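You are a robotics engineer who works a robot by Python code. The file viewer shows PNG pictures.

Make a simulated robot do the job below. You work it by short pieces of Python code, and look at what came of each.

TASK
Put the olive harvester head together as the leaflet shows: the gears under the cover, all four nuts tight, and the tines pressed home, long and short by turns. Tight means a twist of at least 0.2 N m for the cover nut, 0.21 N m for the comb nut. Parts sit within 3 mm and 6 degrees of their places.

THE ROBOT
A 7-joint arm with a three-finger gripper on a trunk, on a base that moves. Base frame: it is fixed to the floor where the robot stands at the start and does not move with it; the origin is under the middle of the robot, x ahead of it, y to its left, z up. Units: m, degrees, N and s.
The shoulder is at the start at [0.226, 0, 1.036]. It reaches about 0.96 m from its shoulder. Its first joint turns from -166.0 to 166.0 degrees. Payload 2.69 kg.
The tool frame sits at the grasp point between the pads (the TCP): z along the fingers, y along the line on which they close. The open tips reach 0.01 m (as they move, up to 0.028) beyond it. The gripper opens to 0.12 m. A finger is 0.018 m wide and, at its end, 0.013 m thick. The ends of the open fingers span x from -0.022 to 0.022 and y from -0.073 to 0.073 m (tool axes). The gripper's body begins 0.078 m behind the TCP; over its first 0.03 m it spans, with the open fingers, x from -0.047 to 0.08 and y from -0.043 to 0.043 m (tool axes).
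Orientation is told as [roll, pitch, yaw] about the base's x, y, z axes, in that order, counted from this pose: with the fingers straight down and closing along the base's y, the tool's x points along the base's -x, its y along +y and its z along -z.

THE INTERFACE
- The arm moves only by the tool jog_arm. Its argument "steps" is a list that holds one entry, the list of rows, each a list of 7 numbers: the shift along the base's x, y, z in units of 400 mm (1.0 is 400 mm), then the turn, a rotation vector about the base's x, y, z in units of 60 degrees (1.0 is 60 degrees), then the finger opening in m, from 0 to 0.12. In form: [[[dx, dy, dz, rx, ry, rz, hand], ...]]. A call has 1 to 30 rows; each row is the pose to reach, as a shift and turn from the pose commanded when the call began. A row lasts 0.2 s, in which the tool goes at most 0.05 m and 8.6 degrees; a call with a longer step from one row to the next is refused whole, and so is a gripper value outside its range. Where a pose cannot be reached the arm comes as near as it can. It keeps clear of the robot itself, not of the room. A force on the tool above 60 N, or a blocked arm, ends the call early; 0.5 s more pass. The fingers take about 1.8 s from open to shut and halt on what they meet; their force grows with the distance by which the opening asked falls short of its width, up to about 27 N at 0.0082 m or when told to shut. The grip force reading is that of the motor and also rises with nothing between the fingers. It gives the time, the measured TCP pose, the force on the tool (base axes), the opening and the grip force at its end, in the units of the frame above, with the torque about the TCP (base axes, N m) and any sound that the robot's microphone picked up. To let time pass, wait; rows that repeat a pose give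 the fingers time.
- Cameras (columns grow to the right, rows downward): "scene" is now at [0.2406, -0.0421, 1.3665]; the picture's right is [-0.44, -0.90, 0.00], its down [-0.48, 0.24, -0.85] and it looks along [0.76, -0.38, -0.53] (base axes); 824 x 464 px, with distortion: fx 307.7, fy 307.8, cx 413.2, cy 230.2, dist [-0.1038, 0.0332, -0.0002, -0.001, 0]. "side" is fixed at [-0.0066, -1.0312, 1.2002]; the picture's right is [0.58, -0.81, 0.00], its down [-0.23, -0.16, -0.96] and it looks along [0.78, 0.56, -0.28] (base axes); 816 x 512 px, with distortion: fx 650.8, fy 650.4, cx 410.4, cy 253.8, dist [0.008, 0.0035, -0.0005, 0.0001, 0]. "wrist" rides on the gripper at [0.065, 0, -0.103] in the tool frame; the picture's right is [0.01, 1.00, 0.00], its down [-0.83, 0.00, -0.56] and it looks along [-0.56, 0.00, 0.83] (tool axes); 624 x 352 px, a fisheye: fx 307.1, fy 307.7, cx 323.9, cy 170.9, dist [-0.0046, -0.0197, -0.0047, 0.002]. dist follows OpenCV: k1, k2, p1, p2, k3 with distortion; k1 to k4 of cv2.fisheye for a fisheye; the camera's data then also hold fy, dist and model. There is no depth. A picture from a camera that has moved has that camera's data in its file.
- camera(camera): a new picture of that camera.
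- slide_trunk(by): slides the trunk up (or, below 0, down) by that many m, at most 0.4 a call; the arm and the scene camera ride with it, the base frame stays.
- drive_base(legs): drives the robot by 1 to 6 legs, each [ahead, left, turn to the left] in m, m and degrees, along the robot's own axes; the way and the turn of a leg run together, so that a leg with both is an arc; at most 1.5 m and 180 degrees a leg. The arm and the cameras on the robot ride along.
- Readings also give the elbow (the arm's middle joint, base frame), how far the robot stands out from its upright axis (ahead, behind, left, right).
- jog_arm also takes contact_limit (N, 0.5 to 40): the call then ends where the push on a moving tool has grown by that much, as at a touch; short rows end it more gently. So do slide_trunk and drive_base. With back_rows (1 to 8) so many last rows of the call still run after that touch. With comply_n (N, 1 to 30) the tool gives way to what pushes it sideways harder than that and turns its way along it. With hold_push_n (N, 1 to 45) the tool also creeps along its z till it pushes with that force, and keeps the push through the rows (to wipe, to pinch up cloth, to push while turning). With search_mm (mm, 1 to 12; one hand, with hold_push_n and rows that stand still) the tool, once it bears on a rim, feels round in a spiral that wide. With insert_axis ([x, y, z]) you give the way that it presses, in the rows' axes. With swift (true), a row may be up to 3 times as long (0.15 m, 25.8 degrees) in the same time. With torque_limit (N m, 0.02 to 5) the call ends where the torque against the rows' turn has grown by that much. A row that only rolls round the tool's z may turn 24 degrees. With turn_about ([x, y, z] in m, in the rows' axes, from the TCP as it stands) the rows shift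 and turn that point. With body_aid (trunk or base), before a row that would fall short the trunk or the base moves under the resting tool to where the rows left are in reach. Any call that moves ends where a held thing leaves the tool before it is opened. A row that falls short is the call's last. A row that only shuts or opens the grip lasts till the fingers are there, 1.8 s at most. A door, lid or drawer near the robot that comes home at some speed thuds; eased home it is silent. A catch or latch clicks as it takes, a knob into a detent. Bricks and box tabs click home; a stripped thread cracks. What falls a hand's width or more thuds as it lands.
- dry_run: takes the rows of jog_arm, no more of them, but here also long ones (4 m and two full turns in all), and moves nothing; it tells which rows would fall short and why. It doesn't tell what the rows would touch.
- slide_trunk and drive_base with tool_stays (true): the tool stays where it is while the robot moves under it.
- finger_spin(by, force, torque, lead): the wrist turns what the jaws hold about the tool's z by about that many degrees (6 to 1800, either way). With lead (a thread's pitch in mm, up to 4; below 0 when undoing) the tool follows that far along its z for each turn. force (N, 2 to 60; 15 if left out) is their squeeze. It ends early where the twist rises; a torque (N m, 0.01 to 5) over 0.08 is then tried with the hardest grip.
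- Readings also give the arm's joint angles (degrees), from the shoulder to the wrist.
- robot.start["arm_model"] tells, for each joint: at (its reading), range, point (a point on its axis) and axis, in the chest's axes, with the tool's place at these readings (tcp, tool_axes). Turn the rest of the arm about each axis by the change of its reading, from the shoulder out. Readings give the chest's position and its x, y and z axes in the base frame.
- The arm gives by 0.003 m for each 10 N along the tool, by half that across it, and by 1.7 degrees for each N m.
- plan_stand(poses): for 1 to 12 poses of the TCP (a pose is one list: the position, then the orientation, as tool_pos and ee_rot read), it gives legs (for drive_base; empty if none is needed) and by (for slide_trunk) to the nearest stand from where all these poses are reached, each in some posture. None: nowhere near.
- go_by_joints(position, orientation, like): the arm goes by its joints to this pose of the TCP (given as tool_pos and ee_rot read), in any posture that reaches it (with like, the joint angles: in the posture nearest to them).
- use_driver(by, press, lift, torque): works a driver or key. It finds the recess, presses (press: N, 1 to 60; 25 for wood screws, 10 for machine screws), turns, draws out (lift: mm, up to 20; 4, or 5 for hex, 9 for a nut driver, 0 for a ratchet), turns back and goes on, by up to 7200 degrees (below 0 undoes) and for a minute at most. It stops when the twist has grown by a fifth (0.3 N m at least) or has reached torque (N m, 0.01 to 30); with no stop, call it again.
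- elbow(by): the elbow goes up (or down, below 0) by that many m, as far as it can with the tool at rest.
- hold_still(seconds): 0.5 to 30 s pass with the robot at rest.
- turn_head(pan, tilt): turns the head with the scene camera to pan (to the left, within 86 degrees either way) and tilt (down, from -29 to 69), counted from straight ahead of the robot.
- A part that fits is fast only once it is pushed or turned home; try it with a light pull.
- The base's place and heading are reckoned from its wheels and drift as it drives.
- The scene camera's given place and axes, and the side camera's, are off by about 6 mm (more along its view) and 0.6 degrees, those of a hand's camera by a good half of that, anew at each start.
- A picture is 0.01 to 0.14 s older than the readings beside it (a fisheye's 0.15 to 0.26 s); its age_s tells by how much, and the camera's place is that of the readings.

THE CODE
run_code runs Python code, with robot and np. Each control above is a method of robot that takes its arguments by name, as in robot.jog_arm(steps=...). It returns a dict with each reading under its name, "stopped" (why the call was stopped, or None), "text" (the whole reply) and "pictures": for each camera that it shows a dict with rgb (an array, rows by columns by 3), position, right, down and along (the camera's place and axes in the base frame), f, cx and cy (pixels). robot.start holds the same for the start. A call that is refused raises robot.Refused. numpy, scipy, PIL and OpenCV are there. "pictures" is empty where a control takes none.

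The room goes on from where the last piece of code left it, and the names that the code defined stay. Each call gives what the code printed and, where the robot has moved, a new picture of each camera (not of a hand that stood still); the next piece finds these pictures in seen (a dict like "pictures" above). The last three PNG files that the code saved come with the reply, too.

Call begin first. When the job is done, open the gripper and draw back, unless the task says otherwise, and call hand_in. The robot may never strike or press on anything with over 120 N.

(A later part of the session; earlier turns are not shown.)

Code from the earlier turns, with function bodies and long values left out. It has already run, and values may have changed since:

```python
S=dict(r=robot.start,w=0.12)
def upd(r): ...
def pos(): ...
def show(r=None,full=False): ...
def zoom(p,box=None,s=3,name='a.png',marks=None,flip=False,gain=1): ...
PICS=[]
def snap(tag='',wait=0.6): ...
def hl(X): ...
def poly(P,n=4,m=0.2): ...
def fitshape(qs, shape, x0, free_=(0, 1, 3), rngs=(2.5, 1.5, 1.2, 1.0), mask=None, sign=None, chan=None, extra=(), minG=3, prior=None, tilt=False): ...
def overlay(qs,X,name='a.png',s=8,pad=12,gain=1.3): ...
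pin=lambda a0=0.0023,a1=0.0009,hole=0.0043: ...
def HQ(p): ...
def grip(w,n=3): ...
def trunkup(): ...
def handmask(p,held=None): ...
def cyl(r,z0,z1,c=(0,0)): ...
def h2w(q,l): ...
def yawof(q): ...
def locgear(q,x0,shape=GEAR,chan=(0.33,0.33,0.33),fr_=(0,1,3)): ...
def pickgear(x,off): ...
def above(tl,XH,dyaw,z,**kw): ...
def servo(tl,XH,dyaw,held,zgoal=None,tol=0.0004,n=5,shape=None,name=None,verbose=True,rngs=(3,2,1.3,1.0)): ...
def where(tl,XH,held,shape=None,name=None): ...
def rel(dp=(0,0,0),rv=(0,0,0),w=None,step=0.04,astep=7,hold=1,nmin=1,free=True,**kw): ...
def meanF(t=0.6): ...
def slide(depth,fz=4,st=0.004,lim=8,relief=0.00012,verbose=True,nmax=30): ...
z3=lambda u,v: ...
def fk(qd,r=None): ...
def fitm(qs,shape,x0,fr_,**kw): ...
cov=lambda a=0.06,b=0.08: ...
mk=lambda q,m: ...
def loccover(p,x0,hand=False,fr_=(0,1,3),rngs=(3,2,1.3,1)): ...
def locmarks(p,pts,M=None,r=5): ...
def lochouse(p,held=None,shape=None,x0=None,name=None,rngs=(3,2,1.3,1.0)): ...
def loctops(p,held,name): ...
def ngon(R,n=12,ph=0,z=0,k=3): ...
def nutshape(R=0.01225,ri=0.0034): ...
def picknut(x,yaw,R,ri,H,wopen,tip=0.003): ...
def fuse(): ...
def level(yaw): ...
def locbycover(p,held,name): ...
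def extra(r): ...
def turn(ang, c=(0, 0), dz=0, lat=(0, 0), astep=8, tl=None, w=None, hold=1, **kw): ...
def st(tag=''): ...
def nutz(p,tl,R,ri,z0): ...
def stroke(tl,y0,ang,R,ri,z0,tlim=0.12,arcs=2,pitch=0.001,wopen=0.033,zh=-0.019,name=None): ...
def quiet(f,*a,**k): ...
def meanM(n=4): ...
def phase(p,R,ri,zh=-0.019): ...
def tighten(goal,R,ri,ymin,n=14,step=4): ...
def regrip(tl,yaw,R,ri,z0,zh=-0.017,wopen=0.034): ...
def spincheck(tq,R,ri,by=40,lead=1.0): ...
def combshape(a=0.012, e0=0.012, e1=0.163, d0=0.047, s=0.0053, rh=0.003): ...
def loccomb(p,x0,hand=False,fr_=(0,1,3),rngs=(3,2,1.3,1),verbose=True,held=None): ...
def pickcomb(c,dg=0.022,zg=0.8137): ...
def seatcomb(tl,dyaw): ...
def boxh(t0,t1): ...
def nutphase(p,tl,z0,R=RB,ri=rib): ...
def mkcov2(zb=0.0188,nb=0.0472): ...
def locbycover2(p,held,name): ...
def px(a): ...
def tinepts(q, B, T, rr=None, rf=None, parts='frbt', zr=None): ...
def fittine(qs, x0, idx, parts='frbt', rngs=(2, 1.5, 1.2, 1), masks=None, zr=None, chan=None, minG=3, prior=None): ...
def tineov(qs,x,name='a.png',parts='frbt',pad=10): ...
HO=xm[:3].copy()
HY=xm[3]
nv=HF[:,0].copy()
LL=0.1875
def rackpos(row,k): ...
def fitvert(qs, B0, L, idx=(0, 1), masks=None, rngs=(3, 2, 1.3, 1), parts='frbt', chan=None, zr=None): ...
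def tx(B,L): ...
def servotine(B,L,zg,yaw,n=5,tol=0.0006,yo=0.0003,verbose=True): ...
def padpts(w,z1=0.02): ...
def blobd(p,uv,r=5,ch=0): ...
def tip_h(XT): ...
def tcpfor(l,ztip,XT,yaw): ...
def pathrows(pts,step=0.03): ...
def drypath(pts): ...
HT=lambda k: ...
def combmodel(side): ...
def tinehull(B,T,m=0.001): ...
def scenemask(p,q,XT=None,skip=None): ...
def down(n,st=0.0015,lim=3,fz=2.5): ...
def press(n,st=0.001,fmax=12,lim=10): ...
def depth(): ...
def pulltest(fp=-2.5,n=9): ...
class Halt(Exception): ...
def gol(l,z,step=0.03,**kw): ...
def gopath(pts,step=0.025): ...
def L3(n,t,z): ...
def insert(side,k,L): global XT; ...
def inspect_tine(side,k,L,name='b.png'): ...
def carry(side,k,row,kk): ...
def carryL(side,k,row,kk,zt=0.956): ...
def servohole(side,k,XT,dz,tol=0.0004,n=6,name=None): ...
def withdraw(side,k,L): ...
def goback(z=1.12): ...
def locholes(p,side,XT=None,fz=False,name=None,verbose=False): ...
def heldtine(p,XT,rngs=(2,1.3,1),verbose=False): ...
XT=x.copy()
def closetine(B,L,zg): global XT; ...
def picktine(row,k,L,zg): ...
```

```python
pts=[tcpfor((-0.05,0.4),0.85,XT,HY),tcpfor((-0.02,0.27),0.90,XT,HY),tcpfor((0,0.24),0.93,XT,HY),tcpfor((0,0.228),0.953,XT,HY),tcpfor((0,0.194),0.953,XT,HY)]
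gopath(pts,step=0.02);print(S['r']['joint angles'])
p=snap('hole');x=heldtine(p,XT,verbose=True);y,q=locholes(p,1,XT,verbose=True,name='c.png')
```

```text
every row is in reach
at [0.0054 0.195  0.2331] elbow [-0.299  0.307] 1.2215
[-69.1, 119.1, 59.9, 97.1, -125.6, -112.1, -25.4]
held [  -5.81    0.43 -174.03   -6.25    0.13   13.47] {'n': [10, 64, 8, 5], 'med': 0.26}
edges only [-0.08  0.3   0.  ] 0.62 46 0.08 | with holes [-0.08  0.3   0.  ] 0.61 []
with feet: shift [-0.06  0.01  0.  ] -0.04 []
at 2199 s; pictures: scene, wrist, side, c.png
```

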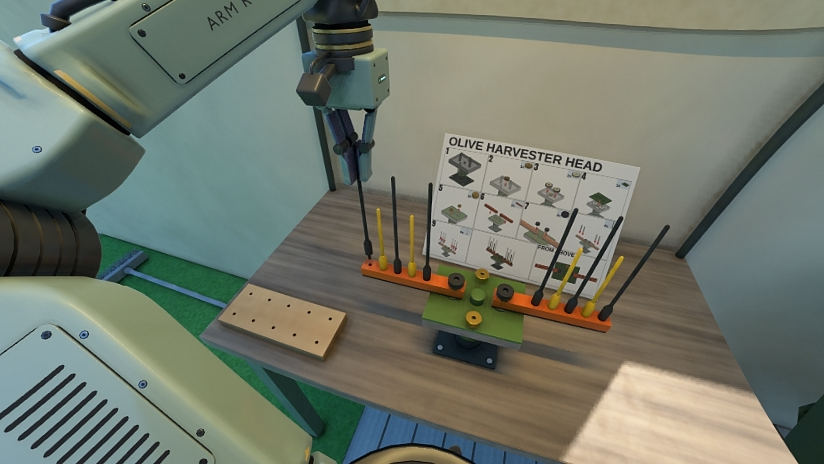

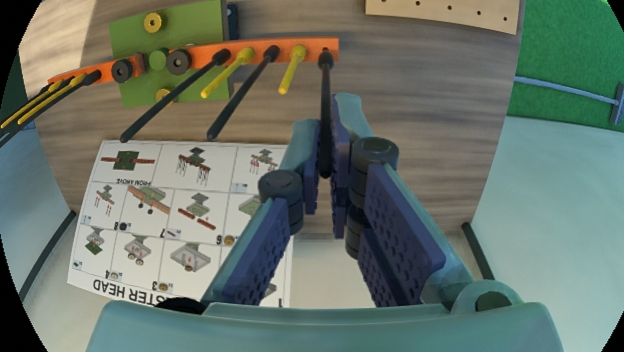

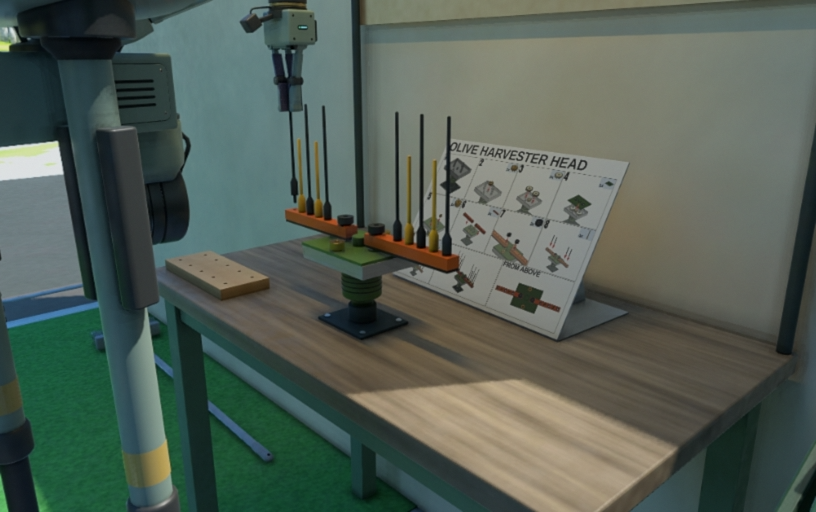

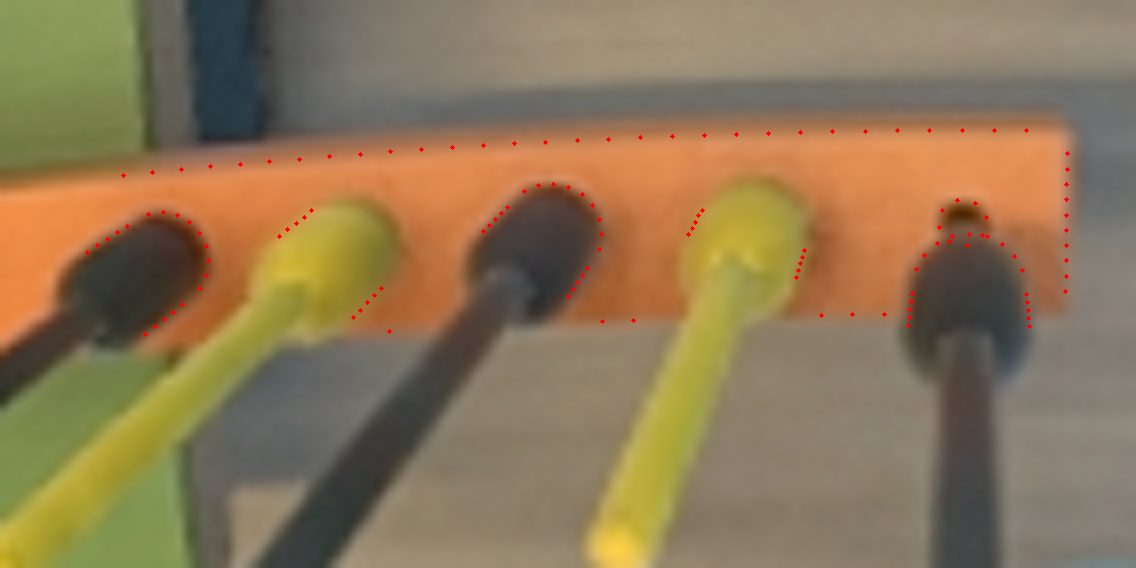

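```python
insert(1,5,LL)
r=rel((0,0,0.012),step=0.01,contact_limit=4)
inspect_tine(1,5,LL)
l=hl(pos())
if drypath([L3(-0.06,l[1],pos()[2])]):
    r=rel(-nv*0.066,step=0.012,contact_limit=4);show(r)
```

```text
held [  -5.83    0.43 -174.03   -6.28    0.14   13.47] {'n': [10, 64, 8, 5], 'med': 0.27}
err [-2.59 -0.51 -5.01] comb [-0.2  0.3] 0.57 foot [-5.77  0.39] rp [-0.12  0.03]
err [ 0.25  0.58 -0.79] comb [-1.2  0.2] 0.4 foot [-5.76  0.35] rp [-0.08  0.09]
err [ 0.13  0.62 -5.79] comb [-1.2  0.1] 0.41 foot [-5.66  0.32] rp [-0.07  0.09]
err [-0.62  1.73 -0.39] comb [0.  0.3] 0.57 foot [-5.73  0.28] rp [-0.06  0.04]
err [-0.12  0.49  0.62] comb [-1.1 -0. ] 0.31 foot [-5.62  0.27] rp [-0.08  0.06]
err [ 0.37 -0.58 -1.47] comb [-1.2 -0.7] 0.32 foot [-5.65  0.25] rp [-0.09  0.06]
err [ 0.16 -0.59  0.54] comb [-0.4  0.5] 0.36 foot [-5.63  0.22] rp [-0.14  0.13]
err [ 0.18 -0.55  0.54] comb [-0.3  0.5] 0.38 foot [-5.68  0.22] rp [-0.14  0.13]
[(np.float64(0.4), -0.1, 0.5, -0.2), (np.float64(1.1), -0.3, 0.3, 0.0), (np.float64(2.5), 0.2, 0.5, 0.1), (np.float64(3.7), -0.3, 0.2, 0.7), (np.float64(4.7), 0.5, -0.3, 2.1), (np.float64(6.2), 0.7, 0.2, 3.9), (np.float64(6.6), 0.5, 0.1, 2.1), (np.float64(8.5), -0.1, -0.1, 2.8), (np.float64(8.9), 0.3, 0.4, 3.8), (np.float64(9.6), -0.1, 0.1, 6.1), (np.float64(10.1), 0.1, 0.5, 6.6), (np.float64(10.8), 0.3, -0.1, 8.6), (np.float64(11.1), 0.5, -0.0, 9.6), (np.float64(12.6), 0.1, -0.3, 11.2), (np.float64(12.5), -0.5, -0.0, 11.8), (np.float64(14.1), -0.7, -0.6, 9.2, 'heard: snap'), (np.float64(16.3), 0.1, 0.3, 9.6), (np.float64(15.4), 0.3, 0.1, 11.6)]
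 up: depth 15.6 Fz 5.88 []
 up: depth 15.5 Fz 3.46 []
 up: depth 15.8 Fz -1.49 []
 up: depth 15.0 Fz -3.29 []
comb yaw 0.46 foot [-0.3 -0.1  0. ] top [  0.5  -0.3 187.5] {'n': [10, 64, 9, 5], 'med': 0.17}
every row is in reach
t 2235.0 pos [0.7587, -0.1772, 1.1267] rot [0.0, 0.1, -12.5] F [0.5, -0.4, 0.2] M [0.0, -0.03, -0.03] w 0.0199 g 0.1 stop None q [-78.8, 114.3, 52.2, 108.9, -128.4, -113.4, -28.9]
   > joints allow a turn about the tool's z of: [200.0, 0.0]
at 2235 s; pictures: scene, wrist, side, a.png, b.png
```

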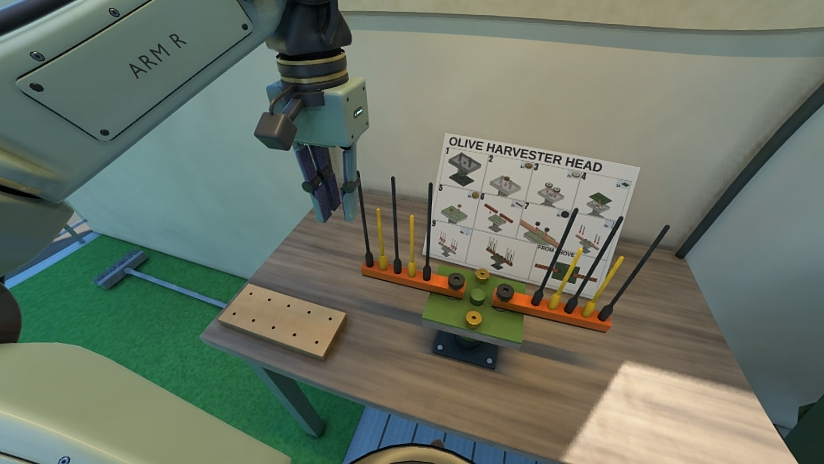

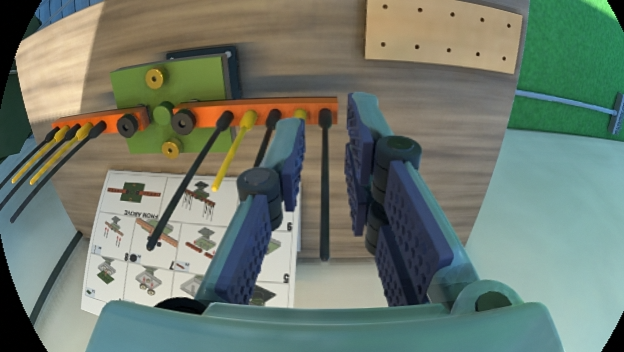

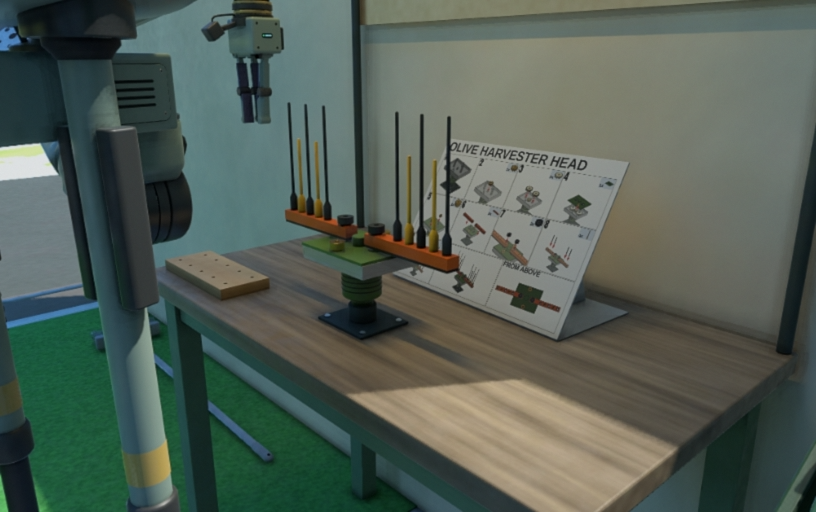

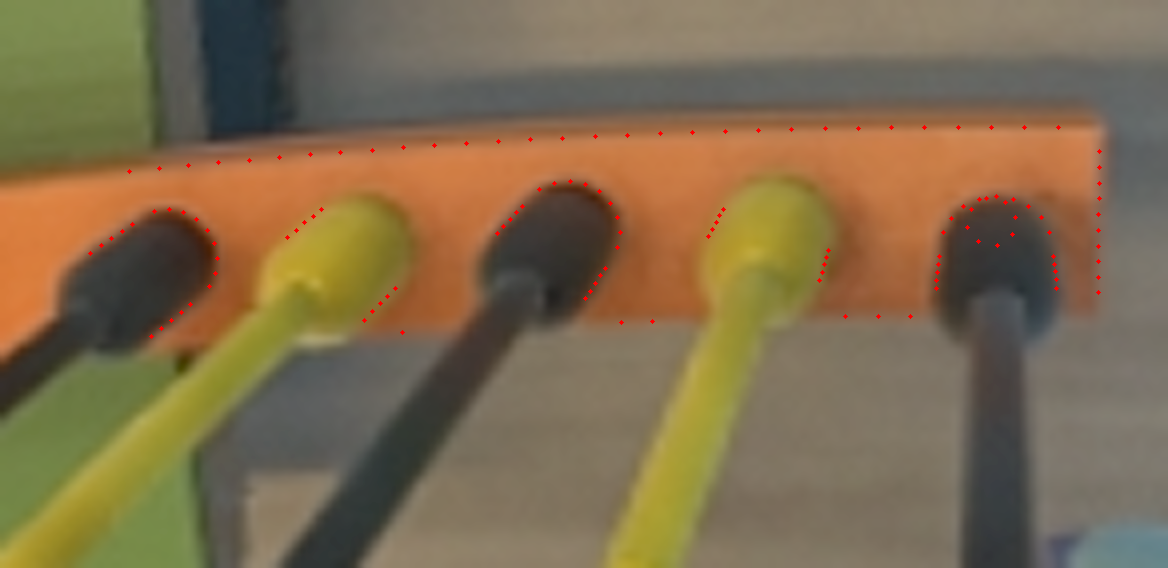

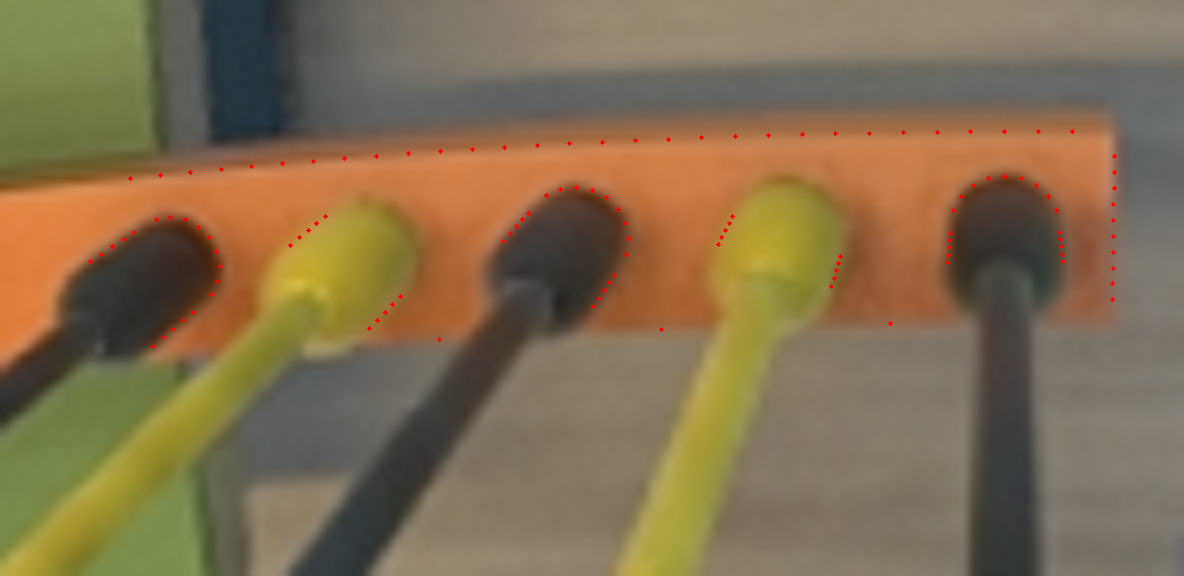

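```python
gopath([L3(-0.08,0.12,1.12),L3(-0.08,0.0,1.11),L3(-0.08,0.0,1.05)],step=0.02)
r=gol((-0.045,0),1.02,step=0.01,contact_limit=3)
grip(0.09,2)
p=snap('fin');x,i,q=lochouse(p,[]);print('cover',((x[:3]-HO)*1000).round(1),round(x[3]-HY,2),i['n'],i['med'])
print('right',nutphase(p,(0,-0.04),0.0462),'(was 11.3)','left',nutphase(p,(0,0.04),0.0462),'(was 21.8 to 22.4)')
for s in(-1,1): print('brass',s,nutphase(p,(s*0.0472,0),0.0188,0.01225,0.0034))
# brass nuts in an earlier picture (old housing frame)
pc=[p_ for p_ in PICS if p_['tag']=='ref'][3]
for s in(-1,1): print('brass earlier',s,nutphase(pc,(s*0.0472,0),0.0188,0.01225,0.0034))
zoom(p,None,3,'a.png',gain=1.3)
```

```text
every row is in reach
at [-0.0808  0.0004  0.1396] elbow [-0.243  0.31 ] 1.1922
cover [-0.5  0.8 -0.4] 0.12 114 0.17
right (np.float64(10.6), np.float64(0.14)) (was 11.3) left (np.float64(23.2), np.float64(0.19)) (was 21.8 to 22.4)
brass -1 (np.float64(3.0), np.float64(0.15))
brass 1 (np.float64(28.7), np.float64(0.11))
brass earlier -1 (np.float64(2.8), np.float64(0.17))
brass earlier 1 (np.float64(25.4), np.float64(0.11))
at 2244 s; pictures: scene, wrist, side, a.png
```

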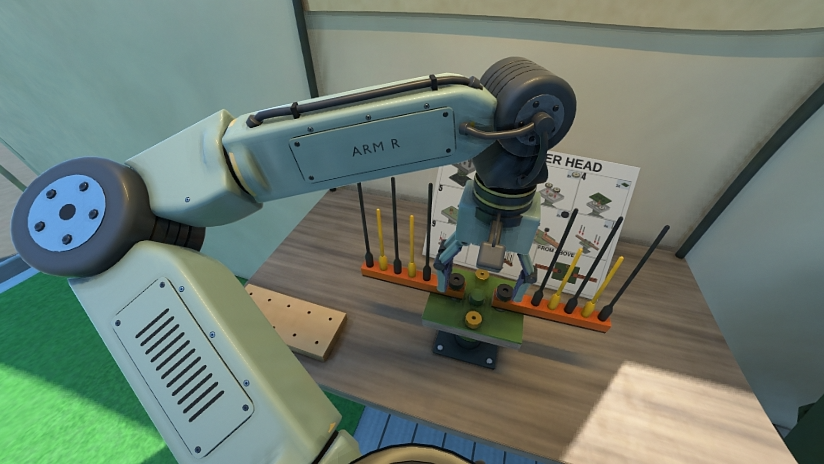

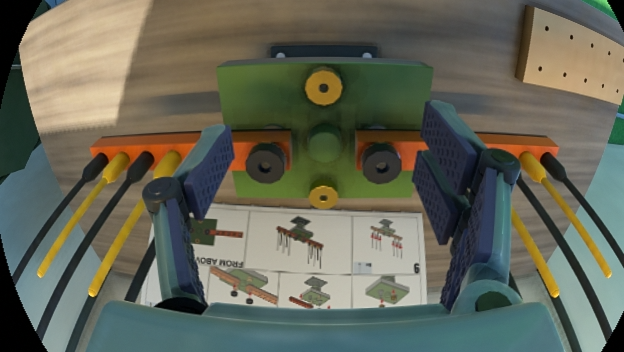

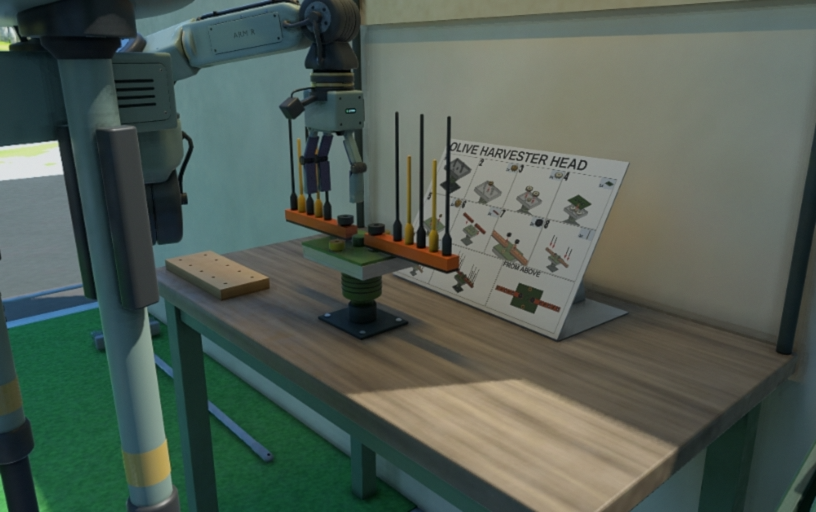

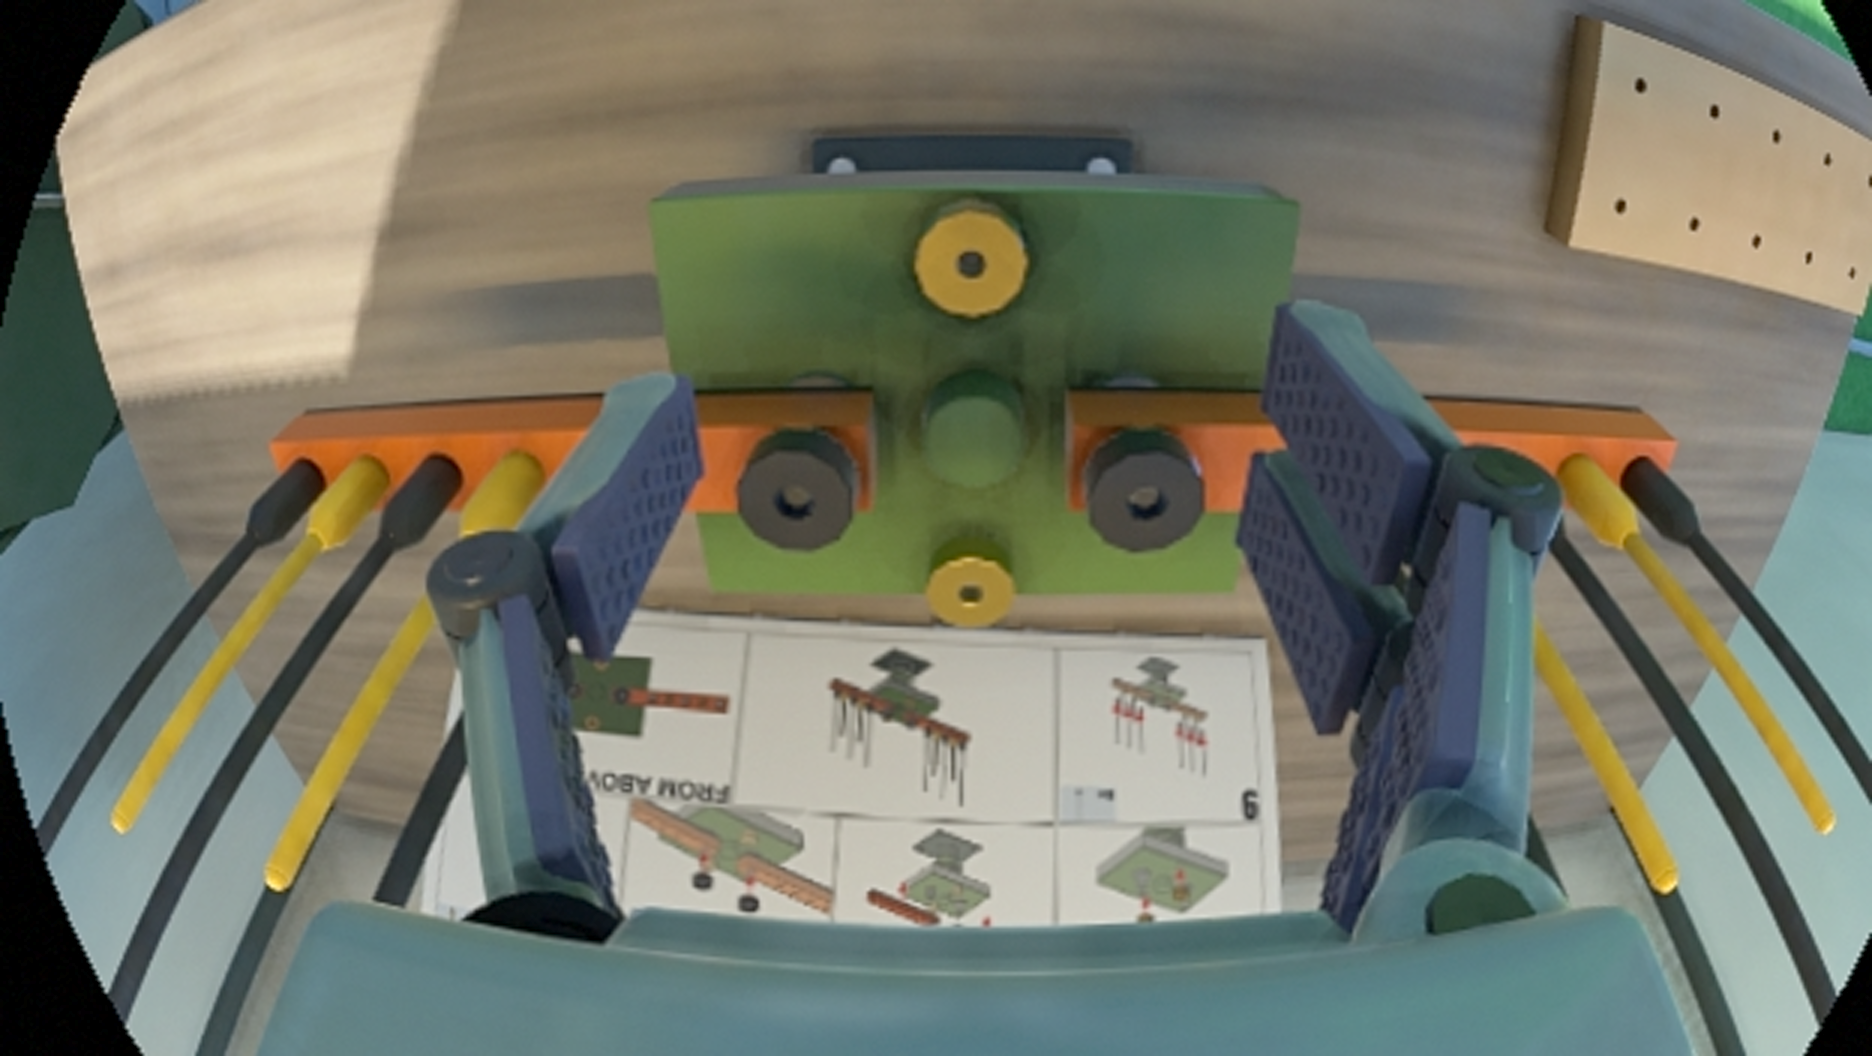

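```python
grip(0.04,2)
r=gol((-0.09,0),1.04,step=0.012,contact_limit=3)
gopath([L3(-0.09,0.0,1.09),L3(-0.10,0.15,1.09),L3(-0.10,0.30,1.07),L3(-0.09,0.40,1.06)],step=0.025)
grip(0.10,3)
r=upd(robot.hold_still(seconds=5));show(r)
ps=robot.camera(camera='side')['pictures']['side'];zoom(ps,(265,85,485,345),5,'a.png',gain=1.4)
ps=robot.camera(camera='scene')['pictures']['scene'];zoom(ps,(335,130,690,385),4,'b.png',gain=1.2)
```

```text
every row is in reach
at [-0.0909  0.4001  0.153 ] elbow [-0.423  0.331] 1.171
t 2260.2 pos [0.7748, 0.0308, 1.0609] rot [0.0, 0.2, -12.7] F [-0.8, -0.9, 0.2] M [-0.03, -0.03, 0.02] w 0.1 g 0.1 stop None q [-90.8, 110.4, 68.7, 94.6, -113.2, -108.2, 6.6]
   > mean force: [-0.06, 0.03, -0.03]
at 2260 s; pictures: scene, wrist, side, a.png, b.png
```

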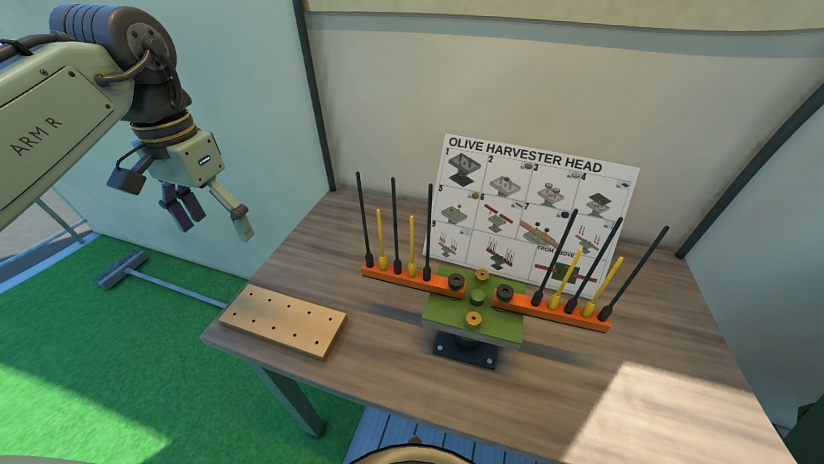

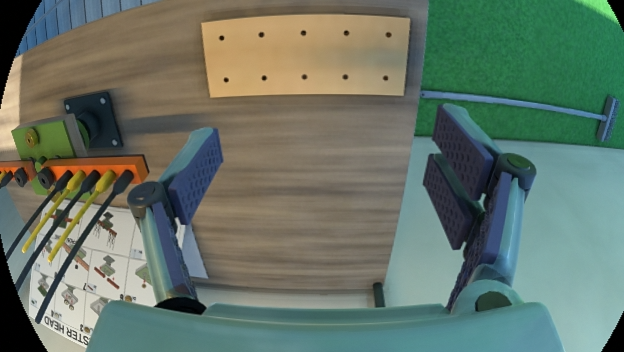

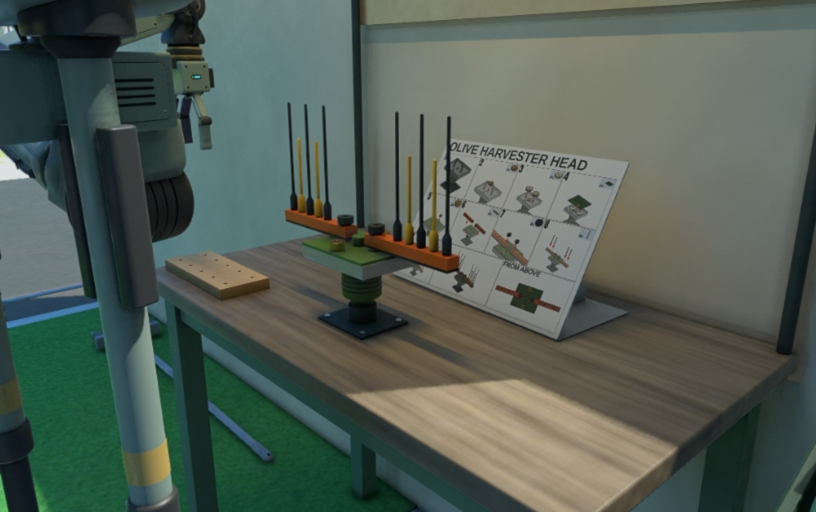

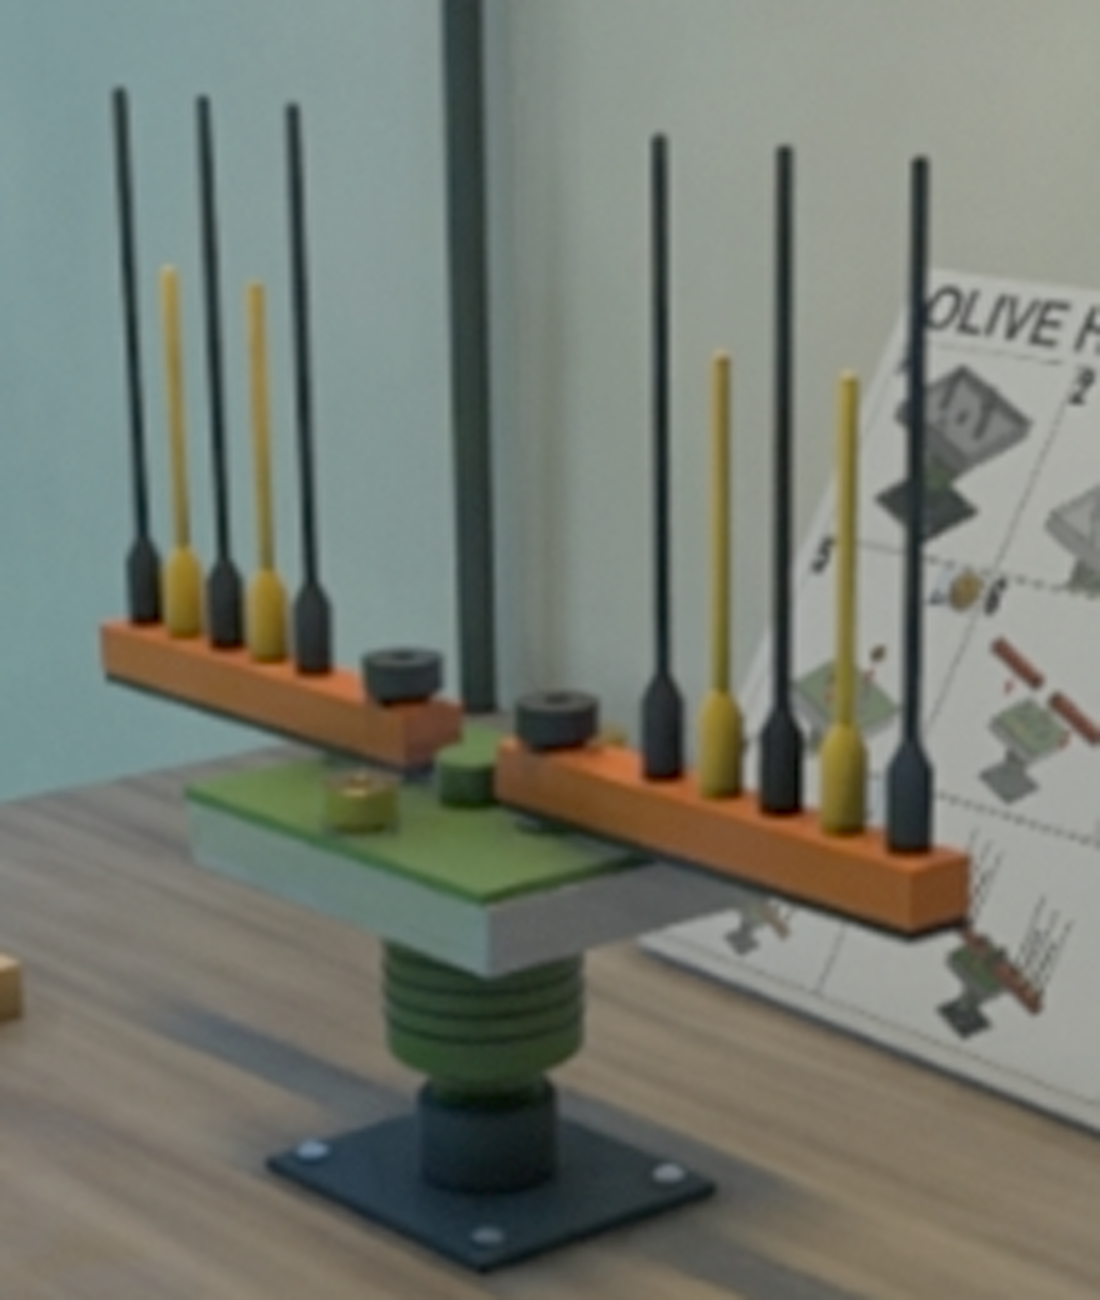

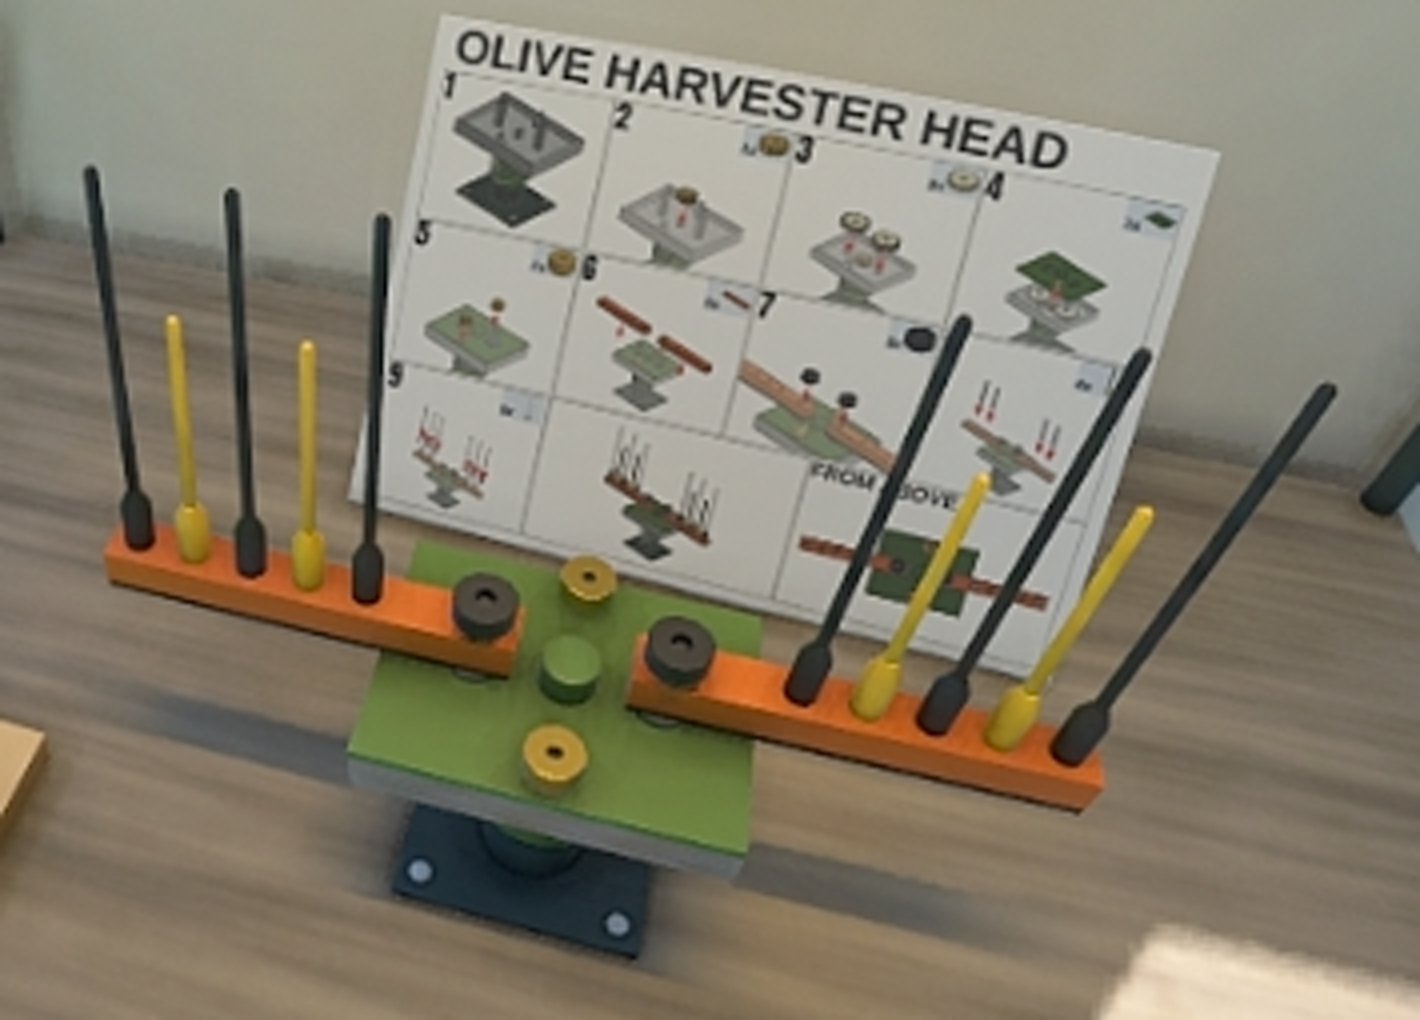

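Request:
hand_in()

```text
Handed in.
```

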